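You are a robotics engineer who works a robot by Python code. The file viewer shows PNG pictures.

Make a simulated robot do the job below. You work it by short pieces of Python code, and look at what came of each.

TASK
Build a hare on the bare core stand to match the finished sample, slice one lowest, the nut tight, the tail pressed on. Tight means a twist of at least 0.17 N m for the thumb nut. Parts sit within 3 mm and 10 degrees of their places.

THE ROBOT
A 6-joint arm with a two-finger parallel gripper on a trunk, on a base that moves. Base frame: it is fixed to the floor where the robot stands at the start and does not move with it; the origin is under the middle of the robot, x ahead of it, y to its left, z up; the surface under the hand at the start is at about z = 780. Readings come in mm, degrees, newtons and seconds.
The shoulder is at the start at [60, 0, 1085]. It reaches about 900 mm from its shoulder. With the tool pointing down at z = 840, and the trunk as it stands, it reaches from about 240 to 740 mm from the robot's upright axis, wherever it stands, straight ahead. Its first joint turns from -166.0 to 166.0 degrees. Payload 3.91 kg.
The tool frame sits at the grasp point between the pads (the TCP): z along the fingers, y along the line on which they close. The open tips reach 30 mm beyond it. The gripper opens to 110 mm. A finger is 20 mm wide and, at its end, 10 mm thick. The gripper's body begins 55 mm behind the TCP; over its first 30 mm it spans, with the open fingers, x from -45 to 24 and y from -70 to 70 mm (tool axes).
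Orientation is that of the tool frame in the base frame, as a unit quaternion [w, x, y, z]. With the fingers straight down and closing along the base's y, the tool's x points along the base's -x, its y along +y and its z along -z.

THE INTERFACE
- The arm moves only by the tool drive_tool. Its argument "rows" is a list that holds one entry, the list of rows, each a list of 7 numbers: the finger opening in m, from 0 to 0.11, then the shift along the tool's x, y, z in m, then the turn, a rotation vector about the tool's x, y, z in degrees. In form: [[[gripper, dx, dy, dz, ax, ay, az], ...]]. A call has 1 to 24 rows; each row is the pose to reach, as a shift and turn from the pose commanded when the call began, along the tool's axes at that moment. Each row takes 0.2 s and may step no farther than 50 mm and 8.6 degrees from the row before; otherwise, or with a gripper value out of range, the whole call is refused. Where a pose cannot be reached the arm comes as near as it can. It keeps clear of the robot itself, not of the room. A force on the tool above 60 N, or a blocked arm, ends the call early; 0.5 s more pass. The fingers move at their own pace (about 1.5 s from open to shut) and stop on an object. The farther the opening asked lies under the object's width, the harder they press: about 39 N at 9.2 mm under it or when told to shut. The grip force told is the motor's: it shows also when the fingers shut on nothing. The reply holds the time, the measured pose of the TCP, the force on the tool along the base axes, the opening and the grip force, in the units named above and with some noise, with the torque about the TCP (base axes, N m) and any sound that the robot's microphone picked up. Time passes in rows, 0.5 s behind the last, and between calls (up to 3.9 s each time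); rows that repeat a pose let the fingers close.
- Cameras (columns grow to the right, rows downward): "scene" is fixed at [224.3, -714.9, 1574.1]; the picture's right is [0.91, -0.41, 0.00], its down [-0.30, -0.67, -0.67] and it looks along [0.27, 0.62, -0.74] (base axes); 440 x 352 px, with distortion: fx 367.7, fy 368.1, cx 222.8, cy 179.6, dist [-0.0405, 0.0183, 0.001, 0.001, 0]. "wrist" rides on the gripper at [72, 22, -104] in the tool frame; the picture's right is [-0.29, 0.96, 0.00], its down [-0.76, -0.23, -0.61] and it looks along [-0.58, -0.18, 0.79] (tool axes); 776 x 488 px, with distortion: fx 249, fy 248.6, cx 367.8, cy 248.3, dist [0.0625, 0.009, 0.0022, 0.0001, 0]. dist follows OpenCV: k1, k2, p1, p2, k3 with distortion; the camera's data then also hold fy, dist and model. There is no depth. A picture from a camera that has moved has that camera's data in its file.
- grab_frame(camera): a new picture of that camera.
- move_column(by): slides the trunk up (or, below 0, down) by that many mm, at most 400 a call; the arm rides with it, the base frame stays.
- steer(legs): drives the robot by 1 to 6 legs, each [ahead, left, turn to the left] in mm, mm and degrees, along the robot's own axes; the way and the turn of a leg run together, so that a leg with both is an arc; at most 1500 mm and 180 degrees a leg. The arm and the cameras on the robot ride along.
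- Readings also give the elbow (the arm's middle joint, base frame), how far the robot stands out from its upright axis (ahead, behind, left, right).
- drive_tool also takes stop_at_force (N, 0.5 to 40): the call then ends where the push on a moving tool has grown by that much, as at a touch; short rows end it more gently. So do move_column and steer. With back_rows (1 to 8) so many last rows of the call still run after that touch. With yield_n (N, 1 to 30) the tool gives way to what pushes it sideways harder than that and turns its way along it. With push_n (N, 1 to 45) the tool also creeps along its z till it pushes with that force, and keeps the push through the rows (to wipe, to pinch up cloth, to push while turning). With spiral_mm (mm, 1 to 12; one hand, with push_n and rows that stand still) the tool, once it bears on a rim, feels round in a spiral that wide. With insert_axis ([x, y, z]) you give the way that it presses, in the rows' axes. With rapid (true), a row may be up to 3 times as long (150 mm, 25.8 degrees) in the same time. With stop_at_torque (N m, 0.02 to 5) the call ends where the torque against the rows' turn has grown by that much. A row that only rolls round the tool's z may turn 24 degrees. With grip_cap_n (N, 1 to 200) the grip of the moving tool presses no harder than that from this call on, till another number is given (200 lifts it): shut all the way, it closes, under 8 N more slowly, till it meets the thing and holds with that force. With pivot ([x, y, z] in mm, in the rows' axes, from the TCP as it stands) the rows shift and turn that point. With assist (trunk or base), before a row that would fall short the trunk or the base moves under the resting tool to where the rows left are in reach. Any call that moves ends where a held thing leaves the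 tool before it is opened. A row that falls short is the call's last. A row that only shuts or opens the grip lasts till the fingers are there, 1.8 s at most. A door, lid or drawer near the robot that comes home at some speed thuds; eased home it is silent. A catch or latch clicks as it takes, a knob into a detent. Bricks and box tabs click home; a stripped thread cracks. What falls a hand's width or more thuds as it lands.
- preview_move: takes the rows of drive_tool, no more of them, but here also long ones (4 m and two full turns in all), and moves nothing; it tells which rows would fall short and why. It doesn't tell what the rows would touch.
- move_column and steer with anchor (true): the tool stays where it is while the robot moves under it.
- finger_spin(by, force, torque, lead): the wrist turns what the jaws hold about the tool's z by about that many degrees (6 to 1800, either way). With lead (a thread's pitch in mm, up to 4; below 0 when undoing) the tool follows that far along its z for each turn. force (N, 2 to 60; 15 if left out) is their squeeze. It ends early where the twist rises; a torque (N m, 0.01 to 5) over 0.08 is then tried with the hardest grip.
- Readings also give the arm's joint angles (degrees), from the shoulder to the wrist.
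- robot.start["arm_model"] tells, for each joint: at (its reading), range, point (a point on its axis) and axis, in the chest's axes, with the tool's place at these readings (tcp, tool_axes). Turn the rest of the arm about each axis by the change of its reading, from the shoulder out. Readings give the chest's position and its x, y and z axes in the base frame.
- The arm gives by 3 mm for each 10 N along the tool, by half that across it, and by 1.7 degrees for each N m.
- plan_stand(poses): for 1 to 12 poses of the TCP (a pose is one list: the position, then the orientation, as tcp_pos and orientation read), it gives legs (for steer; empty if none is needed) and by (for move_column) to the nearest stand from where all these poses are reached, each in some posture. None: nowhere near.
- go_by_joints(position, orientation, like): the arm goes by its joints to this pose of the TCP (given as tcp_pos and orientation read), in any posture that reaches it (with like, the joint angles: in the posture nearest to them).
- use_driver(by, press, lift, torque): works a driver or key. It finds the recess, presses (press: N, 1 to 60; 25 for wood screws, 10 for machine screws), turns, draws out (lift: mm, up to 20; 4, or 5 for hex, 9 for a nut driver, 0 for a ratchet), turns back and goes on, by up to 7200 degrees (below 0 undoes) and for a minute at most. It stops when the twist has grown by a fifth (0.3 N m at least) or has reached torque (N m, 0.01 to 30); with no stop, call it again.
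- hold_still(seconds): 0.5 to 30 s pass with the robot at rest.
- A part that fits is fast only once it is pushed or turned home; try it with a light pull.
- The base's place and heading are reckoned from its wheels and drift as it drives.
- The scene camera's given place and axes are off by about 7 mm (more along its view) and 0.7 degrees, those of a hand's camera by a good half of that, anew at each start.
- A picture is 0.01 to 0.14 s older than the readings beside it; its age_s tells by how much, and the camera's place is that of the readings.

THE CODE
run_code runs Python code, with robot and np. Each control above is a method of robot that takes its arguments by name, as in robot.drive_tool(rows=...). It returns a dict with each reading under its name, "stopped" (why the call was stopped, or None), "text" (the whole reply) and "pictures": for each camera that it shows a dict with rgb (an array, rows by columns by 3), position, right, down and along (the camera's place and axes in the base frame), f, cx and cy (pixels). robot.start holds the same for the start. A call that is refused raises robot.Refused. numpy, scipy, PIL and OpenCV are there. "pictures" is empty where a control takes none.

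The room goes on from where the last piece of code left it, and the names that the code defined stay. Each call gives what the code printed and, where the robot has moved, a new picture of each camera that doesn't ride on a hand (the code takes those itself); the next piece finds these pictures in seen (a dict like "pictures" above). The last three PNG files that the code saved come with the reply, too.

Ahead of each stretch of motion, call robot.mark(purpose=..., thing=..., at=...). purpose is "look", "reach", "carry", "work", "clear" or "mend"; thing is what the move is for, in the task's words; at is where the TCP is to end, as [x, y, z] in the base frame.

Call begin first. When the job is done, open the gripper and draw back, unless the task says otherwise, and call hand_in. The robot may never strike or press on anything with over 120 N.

Request:
begin()

```text
The code runs in /workdir/runs/start0.
time_s: 0.0
tcp_pos: [385.8, -142.8, 1124.1]
orientation: [0.0, 0.001, 1.0, 0.0]
ft_force: [-0.6, -0.7, 0.8]
moment: [0.0, 0.0, 0.03]
opening: 110.1
finger_force: 0.0
joint angles: [23.8, 10.8, 0.0, 94.8, 0.0, 74.5, -23.8]
elbow: [93.7, -14.8, 1447.3]
trunk travel left (down, up): [-525.0, 65.0]
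robot x, y, heading: [-0.0, 2.5, -0.1]
stands out: [435.0, 296.0, 296.0, 296.0]
chest position: [0.5, 0.6, 1084.9]
chest axes: [[1.0, 0.0, -0.0003], [0.0, 1.0, -0.0002], [0.0003, 0.0002, 1.0]]
at 0 s; pictures: scene
```

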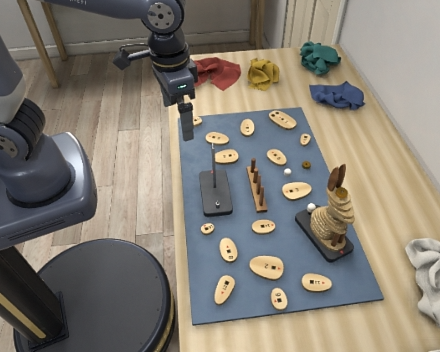

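```python
from PIL import Image
import cv2, json
print(robot.start.keys())
print({k:v for k,v in robot.start.items() if k not in('pictures','text')})
s=robot.grab_frame(camera='scene')
w=robot.grab_frame(camera='wrist')
print(s.keys(), s['text'])
print({k:v for k,v in w['pictures']['wrist'].items() if k!='rgb'})
print({k:v for k,v in s['pictures']['scene'].items() if k!='rgb'})
Image.fromarray(s['pictures']['scene']['rgb']).crop((160,80,400,340)).resize((1200,1300),Image.LANCZOS).save('s.png')
Image.fromarray(w['pictures']['wrist']['rgb']).resize((1552,976),Image.LANCZOS).save('w.png')
```

```text
dict_keys(['stopped', 'text', 'time_s', 'tcp_pos', 'orientation', 'ft_force', 'moment', 'opening', 'finger_force', 'joint angles', 'elbow', 'trunk travel left (down, up)', 'robot x, y, heading', 'stands out', 'chest position', 'chest axes', 'pictures', 'arm_model'])
{'stopped': None, 'time_s': 0.0, 'tcp_pos': [385.8, -142.8, 1124.1], 'orientation': [0.0, 0.001, 1.0, 0.0], 'ft_force': [-0.6, -0.7, 0.8], 'moment': [0.0, 0.0, 0.03], 'opening': 110.1, 'finger_force': 0.0, 'joint angles': [23.8, 10.8, 0.0, 94.8, 0.0, 74.5, -23.8], 'elbow': [93.7, -14.8, 1447.3], 'trunk travel left (down, up)': [-525.0, 65.0], 'robot x, y, heading': [-0.0, 2.5, -0.1], 'stands out': [435.0, 296.0, 296.0, 296.0], 'chest position': [0.5, 0.6, 1084.9], 'chest axes': [[1.0, 0.0, -0.0003], [0.0, 1.0, -0.0002], [0.0003, 0.0002, 1.0]], 'arm_model': {'at': [23.76, 10.77, 0.0, 94.77, 0.0, 74.47, -23.76], 'range': [[-164.0, 164.0], [-84.0, 118.0], [0.0, 0.0], [2.0, 152.0], [-164.0, 164.0], [-115.0, 115.0], [-172.0, 172.0]], 'point': [[59.7, -0.2, -165.5], [59.7, -0.2, 0.2], [78.3, -8.4, 107.5], [94.9, -15.8, 363.4], [182.3, -54.3, 305.7], [383.8, -143.0, 244.5], [383.8, -142.9, 174.5]], 'axis': [[0.0003, 0.0002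, -1.0], [0.4029, 0.9153, 0.0003], [0.0, 0.0, 0.0], [0.4029, 0.9153, 0.0003], [0.8819, -0.3881, -0.2678], [0.4029, 0.9153, 0.0002], [0.0002, 0.0002, -1.0]], 'slides': [False, False, False, False, False, False, False], 'tcp': [383.8, -142.9, 39.5], 'tool_axes': [[-1.0, 0.0, -0.0002], [0.0, 1.0, 0.0002], [0.0002, 0.0002, -1.0]]}}
dict_keys(['stopped', 'text', 'taken', 'pictures']) taken
{'position': array([ 313.4, -118.3, 1228.3]), 'right': array([ 2.918e-01,  9.565e-01, -9.000e-04]), 'down': array([ 0.7595, -0.2312,  0.6081]), 'along': array([ 0.5814, -0.1781, -0.7938]), 'f': 249.0, 'cx': 367.8, 'cy': 248.3, 'fy': 248.6, 'dist': array([0.0625, 0.009 , 0.0022, 0.0001, 0.    ]), 'model': 'radial', 'age_s': 0.039}
{'position': array([ 224.3, -714.9, 1574.1]), 'right': array([ 0.9132, -0.4074,  0.    ]), 'down': array([-0.3009, -0.6745, -0.6741]), 'along': array([ 0.2747,  0.6157, -0.7386]), 'f': 367.7, 'cx': 222.8, 'cy': 179.6, 'fy': 368.1, 'dist': array([-0.0405,  0.0183,  0.001 ,  0.001 ,  0.    ]), 'model': 'radial', 'age_s': 0.039}
at 0 s; pictures: s.png, w.png
```

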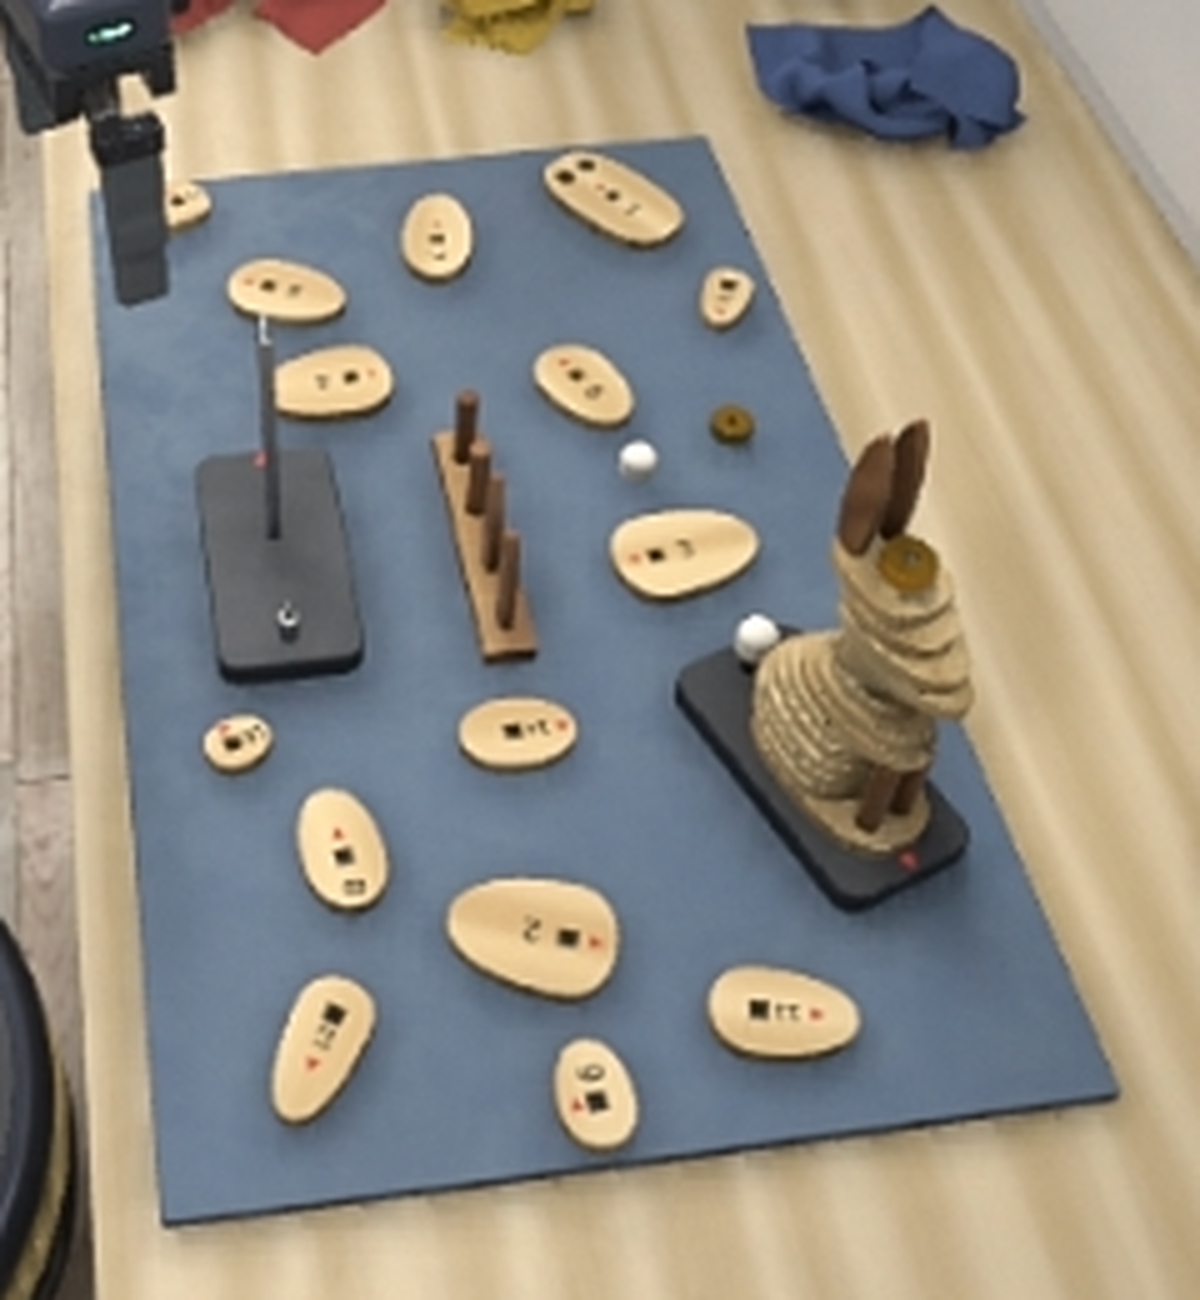

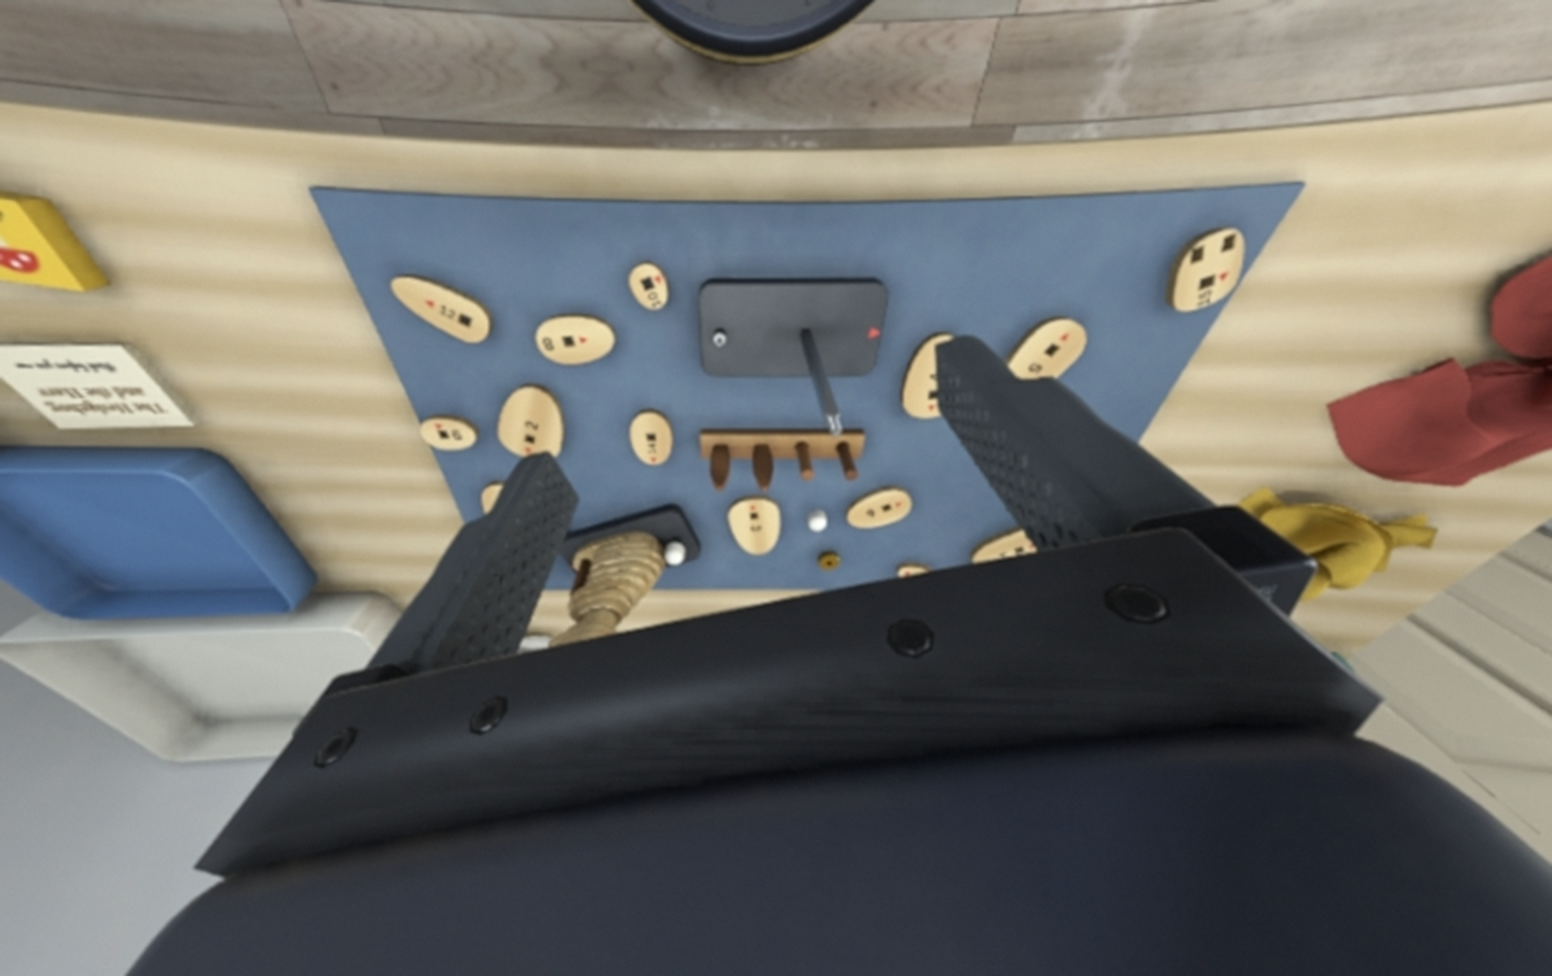

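```python
from scipy.spatial.transform import Rotation as Rot
from PIL import ImageDraw
def grab(cam,n=4):
    ps=[robot.grab_frame(camera=cam)['pictures'][cam] for _ in range(n)]
    p=dict(ps[-1]); p['rgb']=np.mean([q['rgb'].astype(float) for q in ps],0).round().astype(np.uint8)
    for k in ('position','right','down','along'): p[k]=np.mean([np.array(q[k],float) for q in ps],0)
    return p
def camR(p):
    R=np.array([p['right'],p['down'],p['along']],float)
    U,_,Vt=np.linalg.svd(R); return U@Vt
def proj(p,X):
    X=np.asarray(X,float); Xc=(X-p['position'])@camR(p).T
    x=Xc[...,0]/Xc[...,2]; y=Xc[...,1]/Xc[...,2]
    k1,k2,p1,p2,k3=p['dist']; r2=x*x+y*y; g=1+k1*r2+k2*r2*r2+k3*r2**3
    xd=x*g+2*p1*x*y+p2*(r2+2*x*x); yd=y*g+p1*(r2+2*y*y)+2*p2*x*y
    uv=np.stack([p['f']*xd+p['cx'],p['fy']*yd+p['cy']],-1)
    uv[Xc[...,2]<=0]=-1e4
    return uv
def ray(p,uv):
    uv=np.asarray(uv,float); xd=(uv[...,0]-p['cx'])/p['f']; yd=(uv[...,1]-p['cy'])/p['fy']
    k1,k2,p1,p2,k3=p['dist']; x=xd.copy(); y=yd.copy()
    for _ in range(60):
        r2=x*x+y*y; g=1+k1*r2+k2*r2*r2+k3*r2**3
        x=.5*x+.5*(xd-2*p1*x*y-p2*(r2+2*x*x))/g; y=.5*y+.5*(yd-p1*(r2+2*y*y)-2*p2*x*y)/g
    d=np.stack([x,y,np.ones_like(x)],-1)@camR(p)
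    return d/np.linalg.norm(d,axis=-1,keepdims=True)
def onz(p,uv,z):
    d=ray(p,uv); t=(z-p['position'][2])/d[...,2]
    return p['position']+d*t[...,None]
def tri(obs):
    A=np.zeros((3,3));b=np.zeros(3)
    for p,uv in obs:
        d=ray(p,uv);M=np.eye(3)-np.outer(d,d);A+=M;b+=M@p['position']
    X=np.linalg.solve(A,b)
    return X,[np.round(proj(p,X[None])[0]-uv,2) for p,uv in obs]
def ortho(p,x0,x1,y0,y1,z,s=2,grid=50,name=None):
    # picture: up=+x, left=+y
    xs=x1-(np.arange(int((x1-x0)*s))+.5)/s; ys=y1-(np.arange(int((y1-y0)*s))+.5)/s
    Y,X=np.meshgrid(ys,xs); uv=proj(p,np.stack([X,Y,np.full_like(X,z)],-1)).astype(np.float32)
    im=cv2.remap(p['rgb'],uv[...,0],uv[...,1],cv2.INTER_CUBIC)
    if name:
        I=Image.fromarray(im); d=ImageDraw.Draw(I)
        if grid:
            for x in np.arange(np.ceil(x0/grid)*grid,x1,grid):
                r=(x1-x)*s; d.line([(0,r),(12,r)],fill=(255,255,0)); d.text((14,r-5),'%d'%x,fill=(255,255,0))
                for y in np.arange(np.ceil(y0/grid)*grid,y1,grid):
                    c=(y1-y)*s; d.line([(c-3,r),(c+3,r)],fill=(0,255,0)); d.line([(c,r-3),(c,r+3)],fill=(0,255,0))
            for y in np.arange(np.ceil(y0/grid)*grid,y1,grid):
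                c=(y1-y)*s; d.line([(c,0),(c,12)],fill=(255,255,0)); d.text((c-10,14),'%d'%y,fill=(255,255,0))
        I.save(name)
    return im
def crop(p,u0,v0,u1,v1,s,name,tick=10):
    I=Image.fromarray(p['rgb']).crop((u0,v0,u1,v1)).resize(((u1-u0)*s,(v1-v0)*s),Image.BICUBIC)
    d=ImageDraw.Draw(I)
    for u in range(-(-u0//tick)*tick,u1,tick):
        c=(u-u0+.5)*s; d.line([(c,0),(c,8)],fill=(255,255,0)); d.text((c-8,9),str(u),fill=(255,255,0))
    for v in range(-(-v0//tick)*tick,v1,tick):
        r=(v-v0+.5)*s; d.line([(0,r),(8,r)],fill=(255,255,0)); d.text((10,r-5),str(v),fill=(255,255,0))
    if name: I.save(name)
    return I
S0=grab('scene',12); W0=grab('wrist',12)
ortho(S0,250,800,-560,330,788,1.8,name='so.png')
ortho(W0,250,800,-560,330,788,1.8,name='wo.png')
crop(S0,285,155,365,270,12,'sample.png')
```

```text
at 0 s; pictures: so.png, wo.png, sample.png
```

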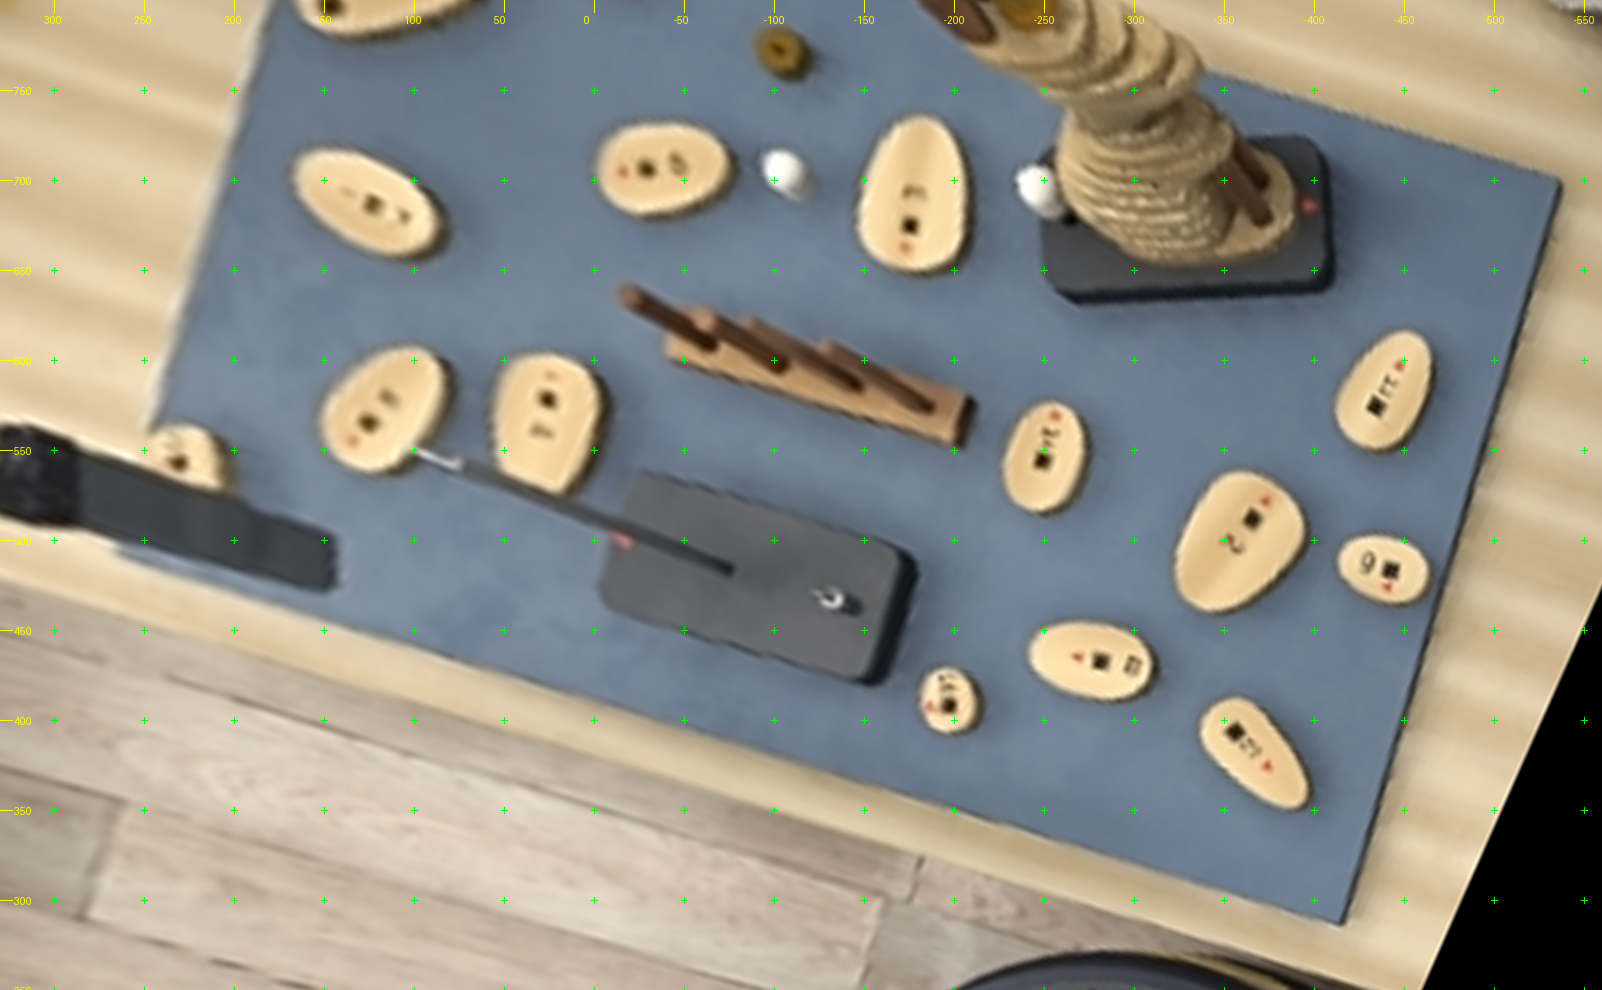

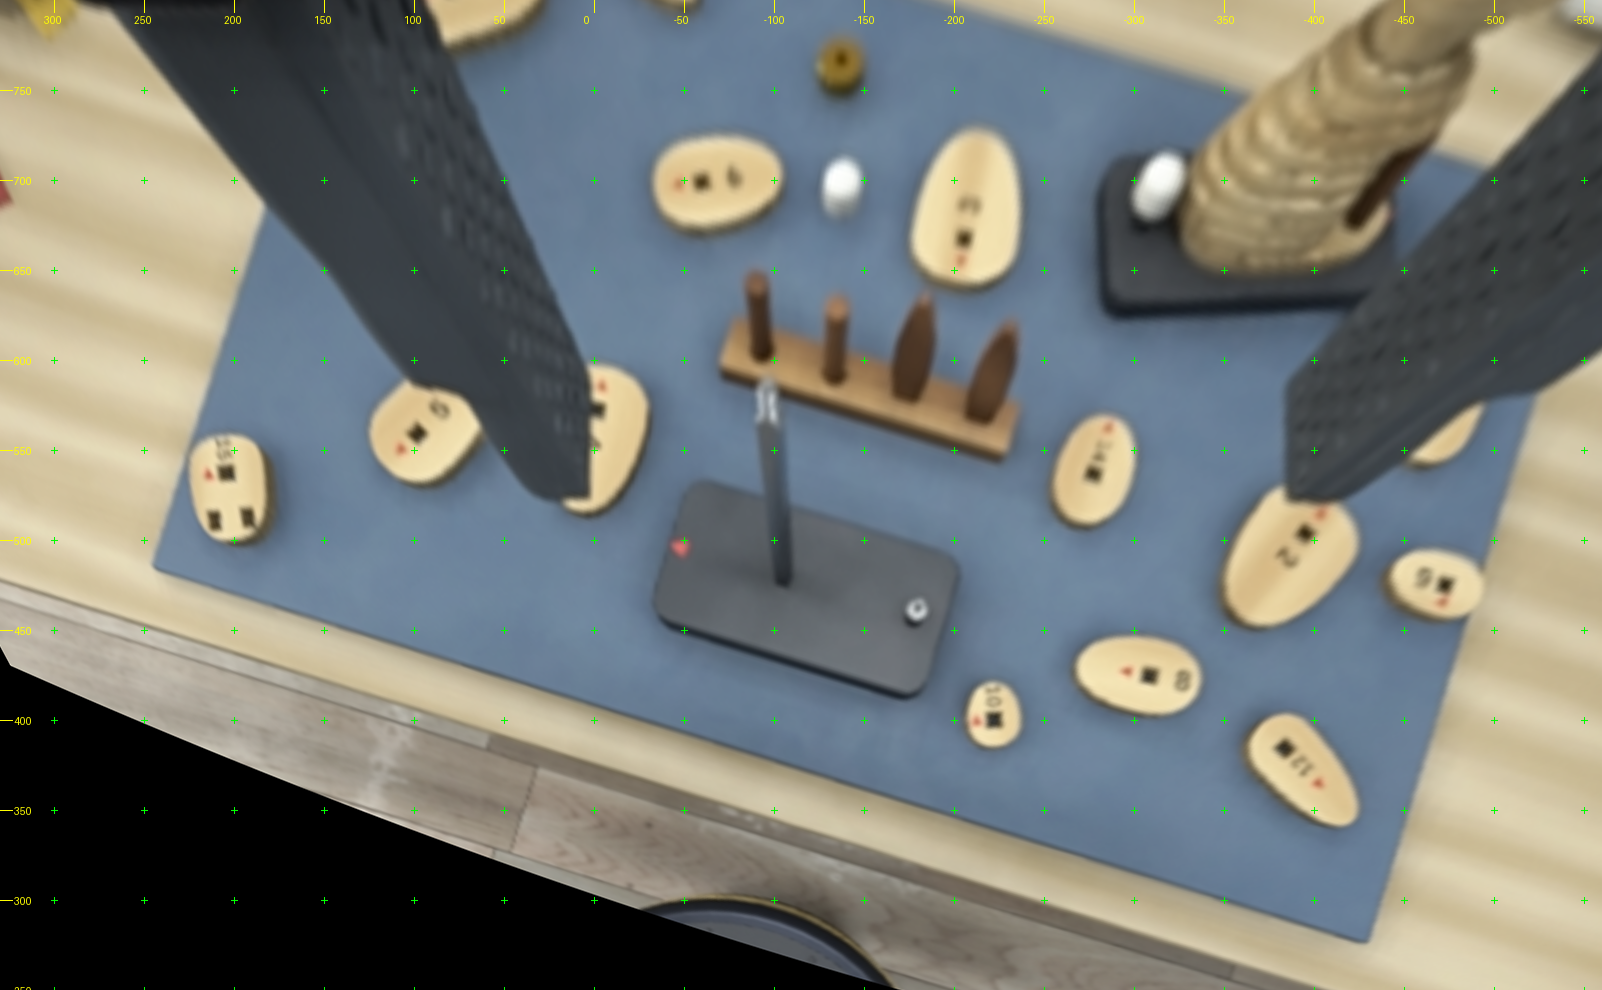

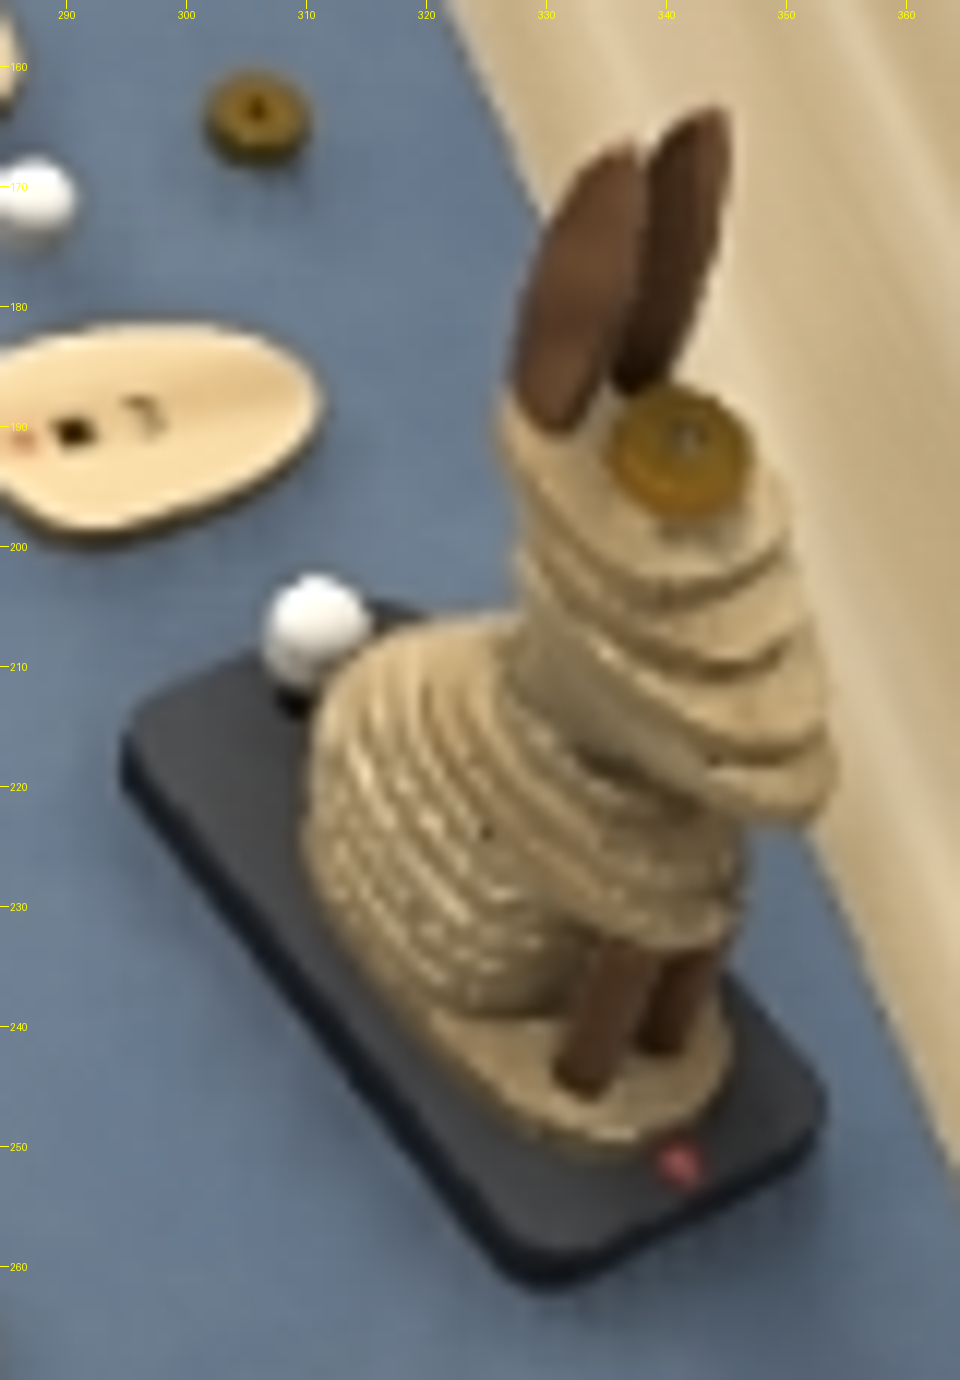

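```python
crop(W0,330,125,480,300,8,'a.png')
crop(S0,190,135,320,240,11,'b.png')
crop(S0,180,100,320,180,11,'c.png')
```

```text
at 0 s; pictures: a.png, b.png, c.png
```

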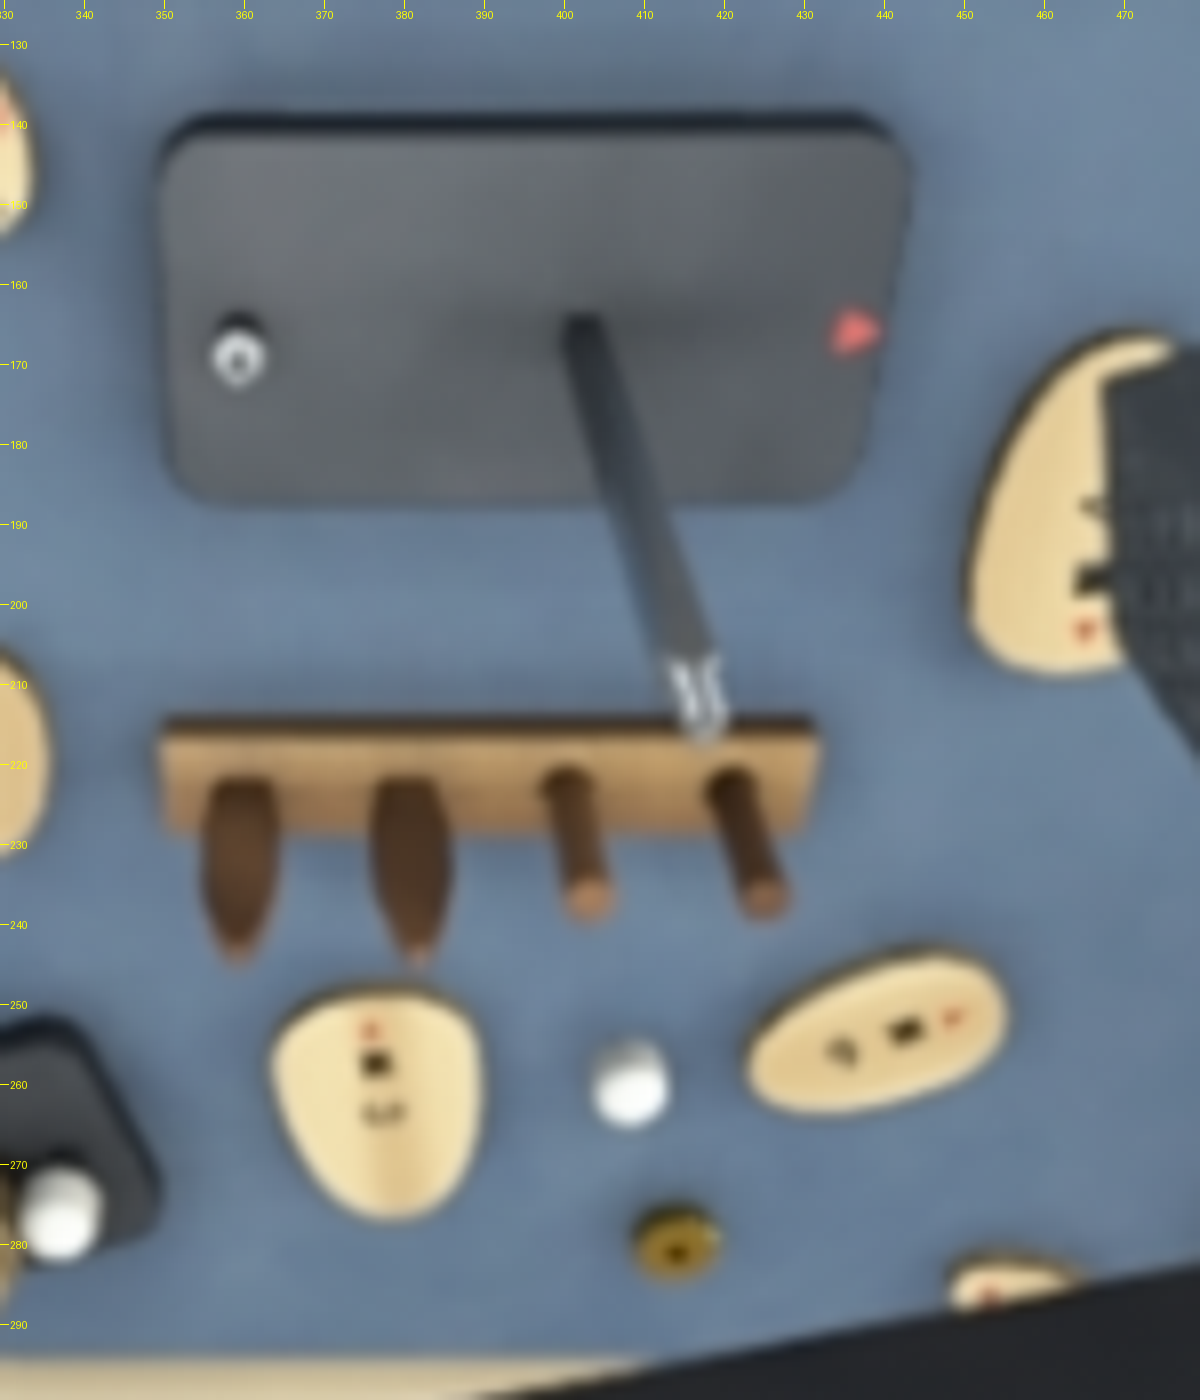

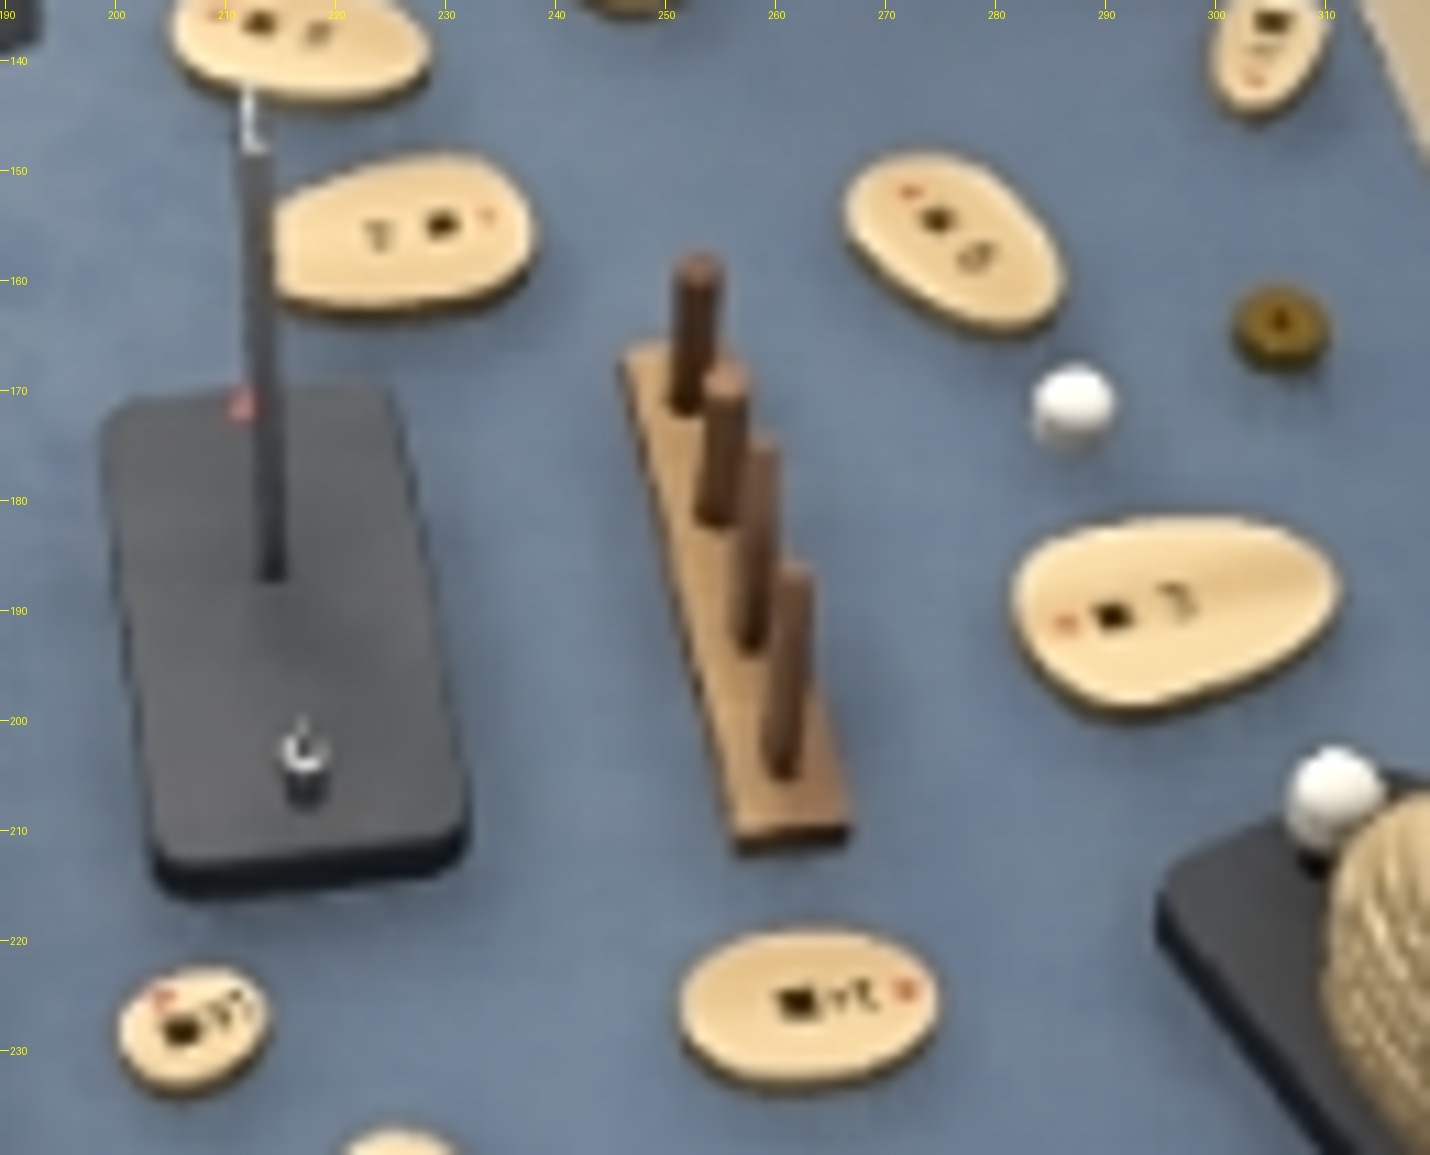

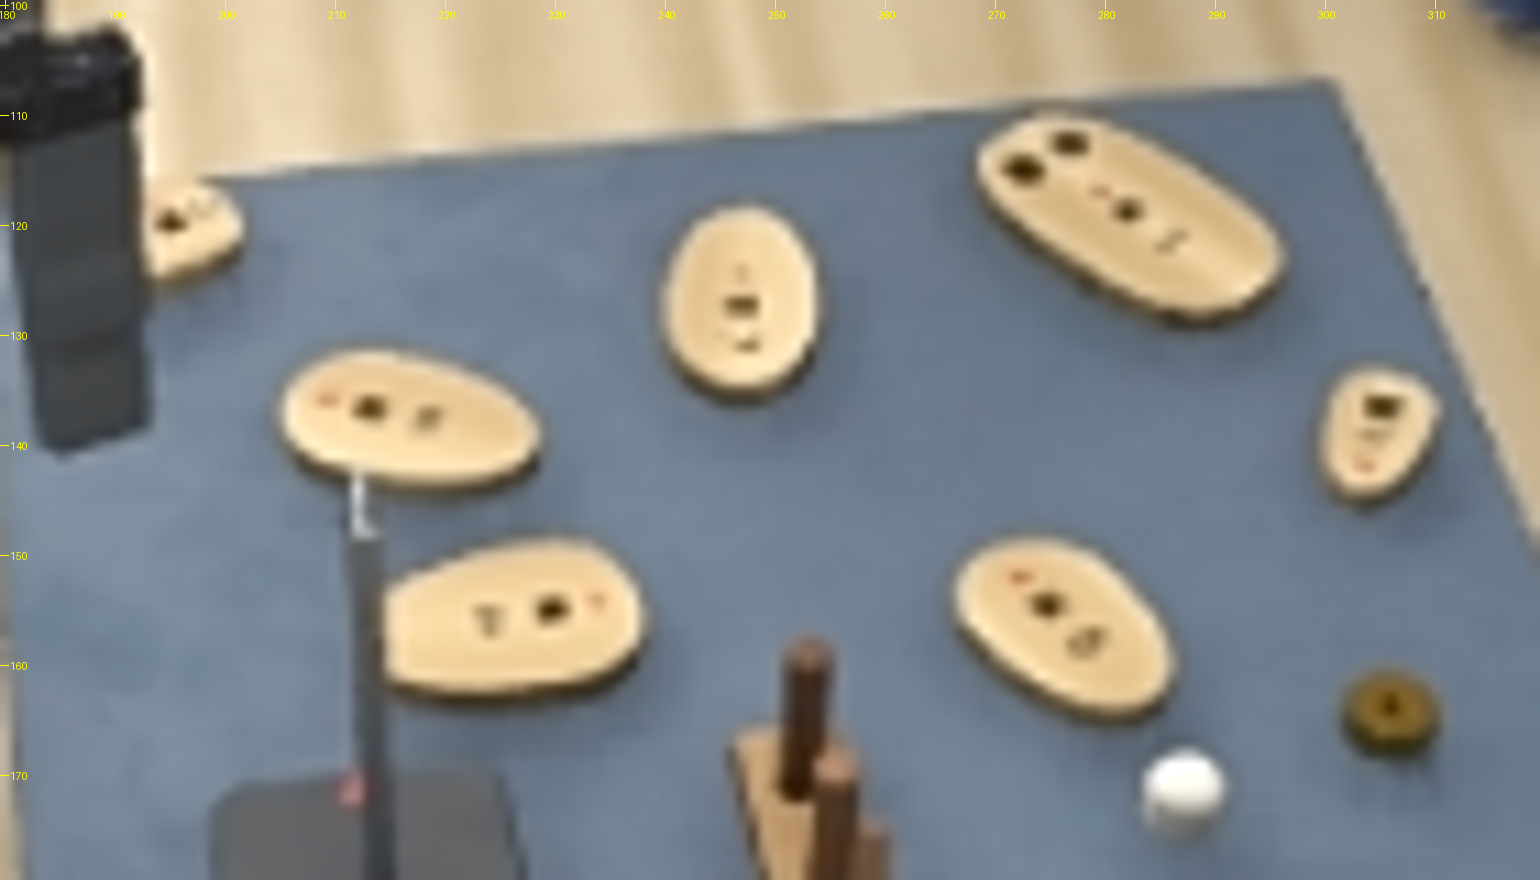

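```python
from scipy.optimize import least_squares
def blob(p,uv,r=3,kind='dark'):
    im=p['rgb'].astype(float)
    f=-im[...,0] if kind=='dark' else (im[...,0]-im[...,1])
    u,v=uv
    for _ in range(4):
        U,V=np.meshgrid(np.arange(int(round(u))-r,int(round(u))+r+1),np.arange(int(round(v))-r,int(round(v))+r+1))
        a=f[V,U]; m=(U-u)**2+(V-v)**2<=(r+.3)**2
        lo=np.percentile(a[m],30); hi=a[m].max(); w=np.clip(a-(lo+.35*(hi-lo)),0,None)*m
        u=(w*U).sum()/w.sum(); v=(w*V).sum()/w.sum()
    return np.array([u,v])
sxy={'2':(512,-366),'3':(675,-175),'4':(578,26),'a':(566,125),'b':(706,-29),'8':(432,-281),'9':(484,-442),'10':(408,-197),'12':(393,-356),'14':(545,-249),'15':(544,231),'11':(575,-434),'7':(687,123)}
wxy={'2':(504,-395),'3':(668,-205),'a':(560,98),'b':(699,-60),'8':(425,-308),'9':(476,-472),'10':(401,-222),'12':(385,-384),'14':(537,-277),'15':(538,204)}
so={k:blob(S0,proj(S0,np.array([[*v,788.]]))[0],2) for k,v in sxy.items()}
wo={k:blob(W0,proj(W0,np.array([[*v,788.]]))[0],3) for k,v in wxy.items()}
so['1']=blob(S0,(282,118.6),2); so['13']=blob(S0,(305.3,136.4),2)
for k in wo: 
    X,e=tri([(S0,so[k]),(W0,wo[k])]); print(k,X.round(1),e)
def corr(p,c):
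    q=dict(p); R=camR(p); R2=Rot.from_rotvec(np.radians(c[3:6])).as_matrix()@R
    q['right'],q['down'],q['along']=R2; q['position']=p['position']+np.array(c[:3])@R
    return q
keys=list(wo)
def res(x):
    S=corr(S0,x[:6]);W=corr(W0,x[6:12]);z=x[12]
    r=[x[:3]/[4,4,7],x[3:6]/.45,x[6:9]/2.5,x[9:12]/.25,[(z-791)/5]]
    for k in keys: r.append((onz(S,so[k],z)-onz(W,wo[k],z))[:2]/.6)
    return np.concatenate(r)
x0=np.zeros(13);x0[12]=790
f=least_squares(res,x0);print(f.x.round(2),f.cost); print(f.fun.round(1))
cS=f.x[:6];cW=f.x[6:12];zt=f.x[12]
S=corr(S0,cS);W=corr(W0,cW)
for k in so: print(k,onz(S,so[k],zt).round(1))
for n,a,b in [('post top',(212.2,142.3),(417.7,215)),('sq top',(212.6,148),(416,207)),('post foot',(214.2,186.6),(402.2,165.5)),('red',(211.7,171.3),(436.3,165.8)),('stud',(217,202.2),(359.2,169.3)),('leg1',(253,158.8),(425,237)),('leg2',(255.6,169),(403.2,237)),('ear1',(258.8,175),(381.7,244)),('ear2',(261.8,186.3),(359,243.5)),('nut',(305.9,163.6),(414,281)),('tail',(287.2,171.2),(408.2,261)),('stail',(310.8,206.7),(337,277.5))]:
    X,e=tri([(S,np.array(a)),(W,np.array(b))]);print(n,X.round(1),e)
```

```text
2 [ 496.6 -378.8  815.3] [array([-1.6 ,  1.11]), array([1.02, 2.21])]
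3 [ 651.2 -199.4  817.2] [array([-1.42,  1.68]), array([1.17, 2.49])]
a [543.8  81.9 825. ] [array([-1.08,  1.18]), array([1.2 , 2.75])]
b [679.4 -61.9 819.3] [array([-1.22,  1.81]), array([1.52, 2.68])]
8 [ 421.  -297.   815.9] [array([-1.33,  0.69]), array([0.87, 2.15])]
9 [ 469.9 -452.6  814.4] [array([-1.66,  1.05]), array([1.12, 2.13])]
10 [ 398.  -216.1  815.3] [array([-1.18,  0.54]), array([0.68, 2.2 ])]
12 [ 383.7 -368.6  814.4] [array([-1.54,  0.7 ]), array([1.17, 2.41])]
14 [ 527.4 -267.3  816.6] [array([-1.49,  1.18]), array([0.96, 2.34])]
15 [520.6 175.4 830.5] [array([-0.96,  1.08]), array([1.29, 2.92])]
[ 3.74e+00  2.65e+00 -4.41e+00  5.40e-01  3.00e-01 -8.20e-01  1.32e+00
 -2.08e+00  5.70e-01 -2.00e-02 -2.10e-01 -1.60e-01  7.99e+02] 8.83271623032916
[ 0.9  0.7 -0.6  1.2  0.7 -1.8  0.5 -0.8  0.2 -0.1 -0.9 -0.6  1.6 -0.1
  0.5  0.4 -0.2  0.2  0.2  0.1  0.5 -0.6  0.9 -0.6 -0.1 -0.4 -1.6  0.4
 -0.   0.5  0.5 -0.  -0.5]
2 [ 497.1 -382.7  799. ]
3 [ 656.7 -199.6  799. ]
4 [564.1  -1.4 799. ]
a [552.2  96.  799. ]
b [687.6 -57.6 799. ]
8 [ 420.2 -298.7  799. ]
9 [ 469.1 -458.   799. ]
10 [ 396.8 -216.6  799. ]
12 [ 381.7 -371.9  799. ]
14 [ 529.8 -268.7  799. ]
15 [530.9 199.  799. ]
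11 [ 557.4 -450.8  799. ]
7 [669.8  90.9 799. ]
1 [794.8  80.  799. ]
13 [815.3 -27.4 799. ]
post top [ 469.7 -102.7  971. ] [array([ 0.08, -0.09]), array([-0.1 , -0.23])]
sq top [ 470.4 -101.6  950.8] [array([ 0.06, -0.07]), array([-0.07, -0.17])]
post foot [ 469.5 -102.2  805.5] [array([ 0.01, -0.01]), array([-0.01, -0.03])]
red [485.7 -48.1 808.1] [array([ 0.13, -0.1 ]), array([-0.08, -0.27])]
stud [ 447.8 -170.8  826. ] [array([-0.13,  0.08]), array([0.08, 0.25])]
leg1 [593.4 -91.4 851.4] [array([-0.01,  0.01]), array([0.01, 0.01])]
leg2 [ 581.4 -129.4  851.8] [array([-0.01,  0.02]), array([0.01, 0.03])]
ear1 [ 569.5 -168.3  872.4] [array([ 0.15, -0.18]), array([-0.15, -0.31])]
ear2 [ 557.3 -206.1  872.6] [array([-0.01,  0.01]), array([0.01, 0.01])]
nut [ 748.3 -133.4  803.8] [array([-0.02,  0.03]), array([0.02, 0.04])]
tail [ 684.8 -134.3  801.3] [array([ 0.05, -0.07]), array([-0.05, -0.09])]
stail [ 656.1 -290.2  834.1] [array([ 0.19, -0.24]), array([-0.15, -0.32])]
at 0 s; pictures: none, as the robot has not moved
```

```python
from scipy import ndimage as ndi
X0,X1,Y0,Y1=250,900,-560,300; sc=2
imS=ortho(S,X0,X1,Y0,Y1,zt,sc,name='so.png').astype(float)
imW=ortho(W,X0,X1,Y0,Y1,zt,sc).astype(float)
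def px2xy(r,c): return np.stack([X1-(r+.5)/sc,Y1-(c+.5)/sc],-1)
SL={}
for k in so:
    h=onz(S,so[k],zt)[:2]
    im=imW if k=='15' else imS
    m=ndi.binary_fill_holes((im[...,0]-im[...,2]>20)&(im[...,0]>150)); m=ndi.binary_opening(m,iterations=3)
    lab,_=ndi.label(m); r,c=int((X1-h[0])*sc),int((Y1-h[1])*sc)
    mm=lab==lab[r,c]; P=px2xy(*np.nonzero(mm))
    red=ndi.gaussian_filter((im[...,0]-im[...,1])/(im[...,0]+1),2)*ndi.binary_erosion(mm,iterations=5)
    rr,cc=np.mgrid[:m.shape[0],:m.shape[1]]; dd=np.linalg.norm(px2xy(rr,cc)-h,axis=-1)
    red=red*((dd>7)&(dd<32)); q=px2xy(*np.array(np.unravel_index(red.argmax(),red.shape)))
    yr=np.degrees(np.arctan2(*(q-h)[::-1]))
    w_,v_=np.linalg.eigh(np.cov(P.T)); ya=np.degrees(np.arctan2(v_[1,1],v_[0,1]))
    ya=ya+90*np.round((yr-ya)/90)
    f_=np.array([np.cos(np.radians(ya)),np.sin(np.radians(ya))]); l_=np.array([-f_[1],f_[0]])
    a=(P-h)@f_; b=(P-h)@l_
    SL[k]=dict(h=h,yaw=ya,front=a.max(),rear=a.min(),w=b.max()-b.min())
    print(k,h.round(1),'red yaw %.0f d %.0f axis %.1f front %.0f rear %.0f left %.0f right %.0f'%(yr,np.linalg.norm(q-h),ya,a.max(),a.min(),b.max(),b.min()))
AM=robot.start['arm_model']
JI=[0,1,3,4,5,6]
Jat=np.array(AM['at'])[JI]; Jr=np.array(AM['range'])[JI]; Jp=np.array(AM['point'])[JI]; Ja=np.array(AM['axis'])[JI]; Ja/=np.linalg.norm(Ja,axis=1)[:,None]
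T0=np.array(AM['tcp']); R0=np.array(AM['tool_axes']).T
def fk(q,chest):
    R=np.eye(3);t=np.zeros(3);pts=[]
    for i in range(6):
        pts.append(R@Jp[i]+t+chest)
        Ri=Rot.from_rotvec(Ja[i]*np.radians(q[i]-Jat[i])).as_matrix()
        t=t+R@(Jp[i]-Ri@Jp[i]); R=R@Ri
    return R@T0+t+chest,R@R0,pts
print(fk(Jat,np.array(robot.start['chest position']))[:2])
print(fk(np.zeros(6),np.zeros(3)))
crop(S0,100,0,210,150,8,'a.png')
print(onz(W,np.array([[377,75.],[200,62],[650,62]]),780).round(), onz(W,np.array([[377,75.]]),0).round())
```

```text
2 [ 497.1 -382.7] red yaw -37 d 13 axis -37.4 front 23 rear -57 left 29 right -30
3 [ 656.7 -199.6] red yaw 166 d 12 axis 171.9 front 24 rear -59 left 29 right -29
4 [564.1  -1.4] red yaw -9 d 13 axis -8.2 front 25 rear -49 left 28 right -28
a [552.2  96. ] red yaw 137 d 13 axis 135.6 front 26 rear -50 left 29 right -25
b [687.6 -57.6] red yaw 96 d 13 axis 97.6 front 27 rear -44 left 24 right -24
8 [ 420.2 -298.7] red yaw 76 d 12 axis 79.9 front 38 rear -28 left 20 right -21
9 [ 469.1 -458. ] red yaw 166 d 9 axis 164.2 front 17 rear -17 left 20 right -29
10 [ 396.8 -216.6] red yaw 90 d 11 axis 96.9 front 16 rear -14 left 14 right -20
12 [ 381.7 -371.9] red yaw -137 d 25 axis -137.6 front 53 rear -19 left 18 right -18
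14 [ 529.8 -268.7] red yaw -19 d 25 axis -17.9 front 32 rear -28 left 20 right -21
15 [530.9 199. ] red yaw 97 d 10 axis 93.0 front 21 rear -20 left 37 right -20
11 [ 557.4 -450.8] red yaw -30 d 26 axis -30.6 front 45 rear -22 left 21 right -21
7 [669.8  90.9] red yaw 66 d 15 axis 61.6 front 45 rear -36 left 23 right -22
1 [794.8  80. ] red yaw 121 d 32 axis 105.5 front 53 rear -51 left 29 right -30
13 [815.3 -27.4] red yaw -134 d 26 axis -135.4 front 37 rear -15 left 15 right -14
(array([ 384.3, -142.3, 1124.4]), array([[-1.e+00,  0.e+00,  2.e-04],
       [ 0.e+00,  1.e+00,  2.e-04],
       [-2.e-04,  2.e-04, -1.e+00]]))
(array([ 5.95415942e+01, -3.58248369e-01,  9.05175052e+02]), array([[ 9.99999946e-01,  3.71665550e-05, -3.83003980e-04],
       [-3.72675311e-05,  1.00000001e+00, -1.59198955e-04],
       [ 3.82998044e-04,  1.59213198e-04,  9.99999954e-01]]), [array([  59.7,   -0.2, -165.5]), array([59.68243432, -0.18278043,  0.19999817]), array([ 2.95973925e+01, -2.42676419e-01,  3.64193853e+02]), array([ 5.95901199e+01, -3.05758273e-01,  4.71668187e+02]), array([ 5.95456450e+01, -3.71679859e-01,  7.00175022e+02]), array([ 5.95663008e+01, -3.09755508e-01,  7.70175063e+02])])
[[ 341. -110.  780.]
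 [ 261. -341.  780.]
 [ 448.  240.  780.]] [[391. -98.   0.]]
at 0 s; pictures: so.png, a.png
```

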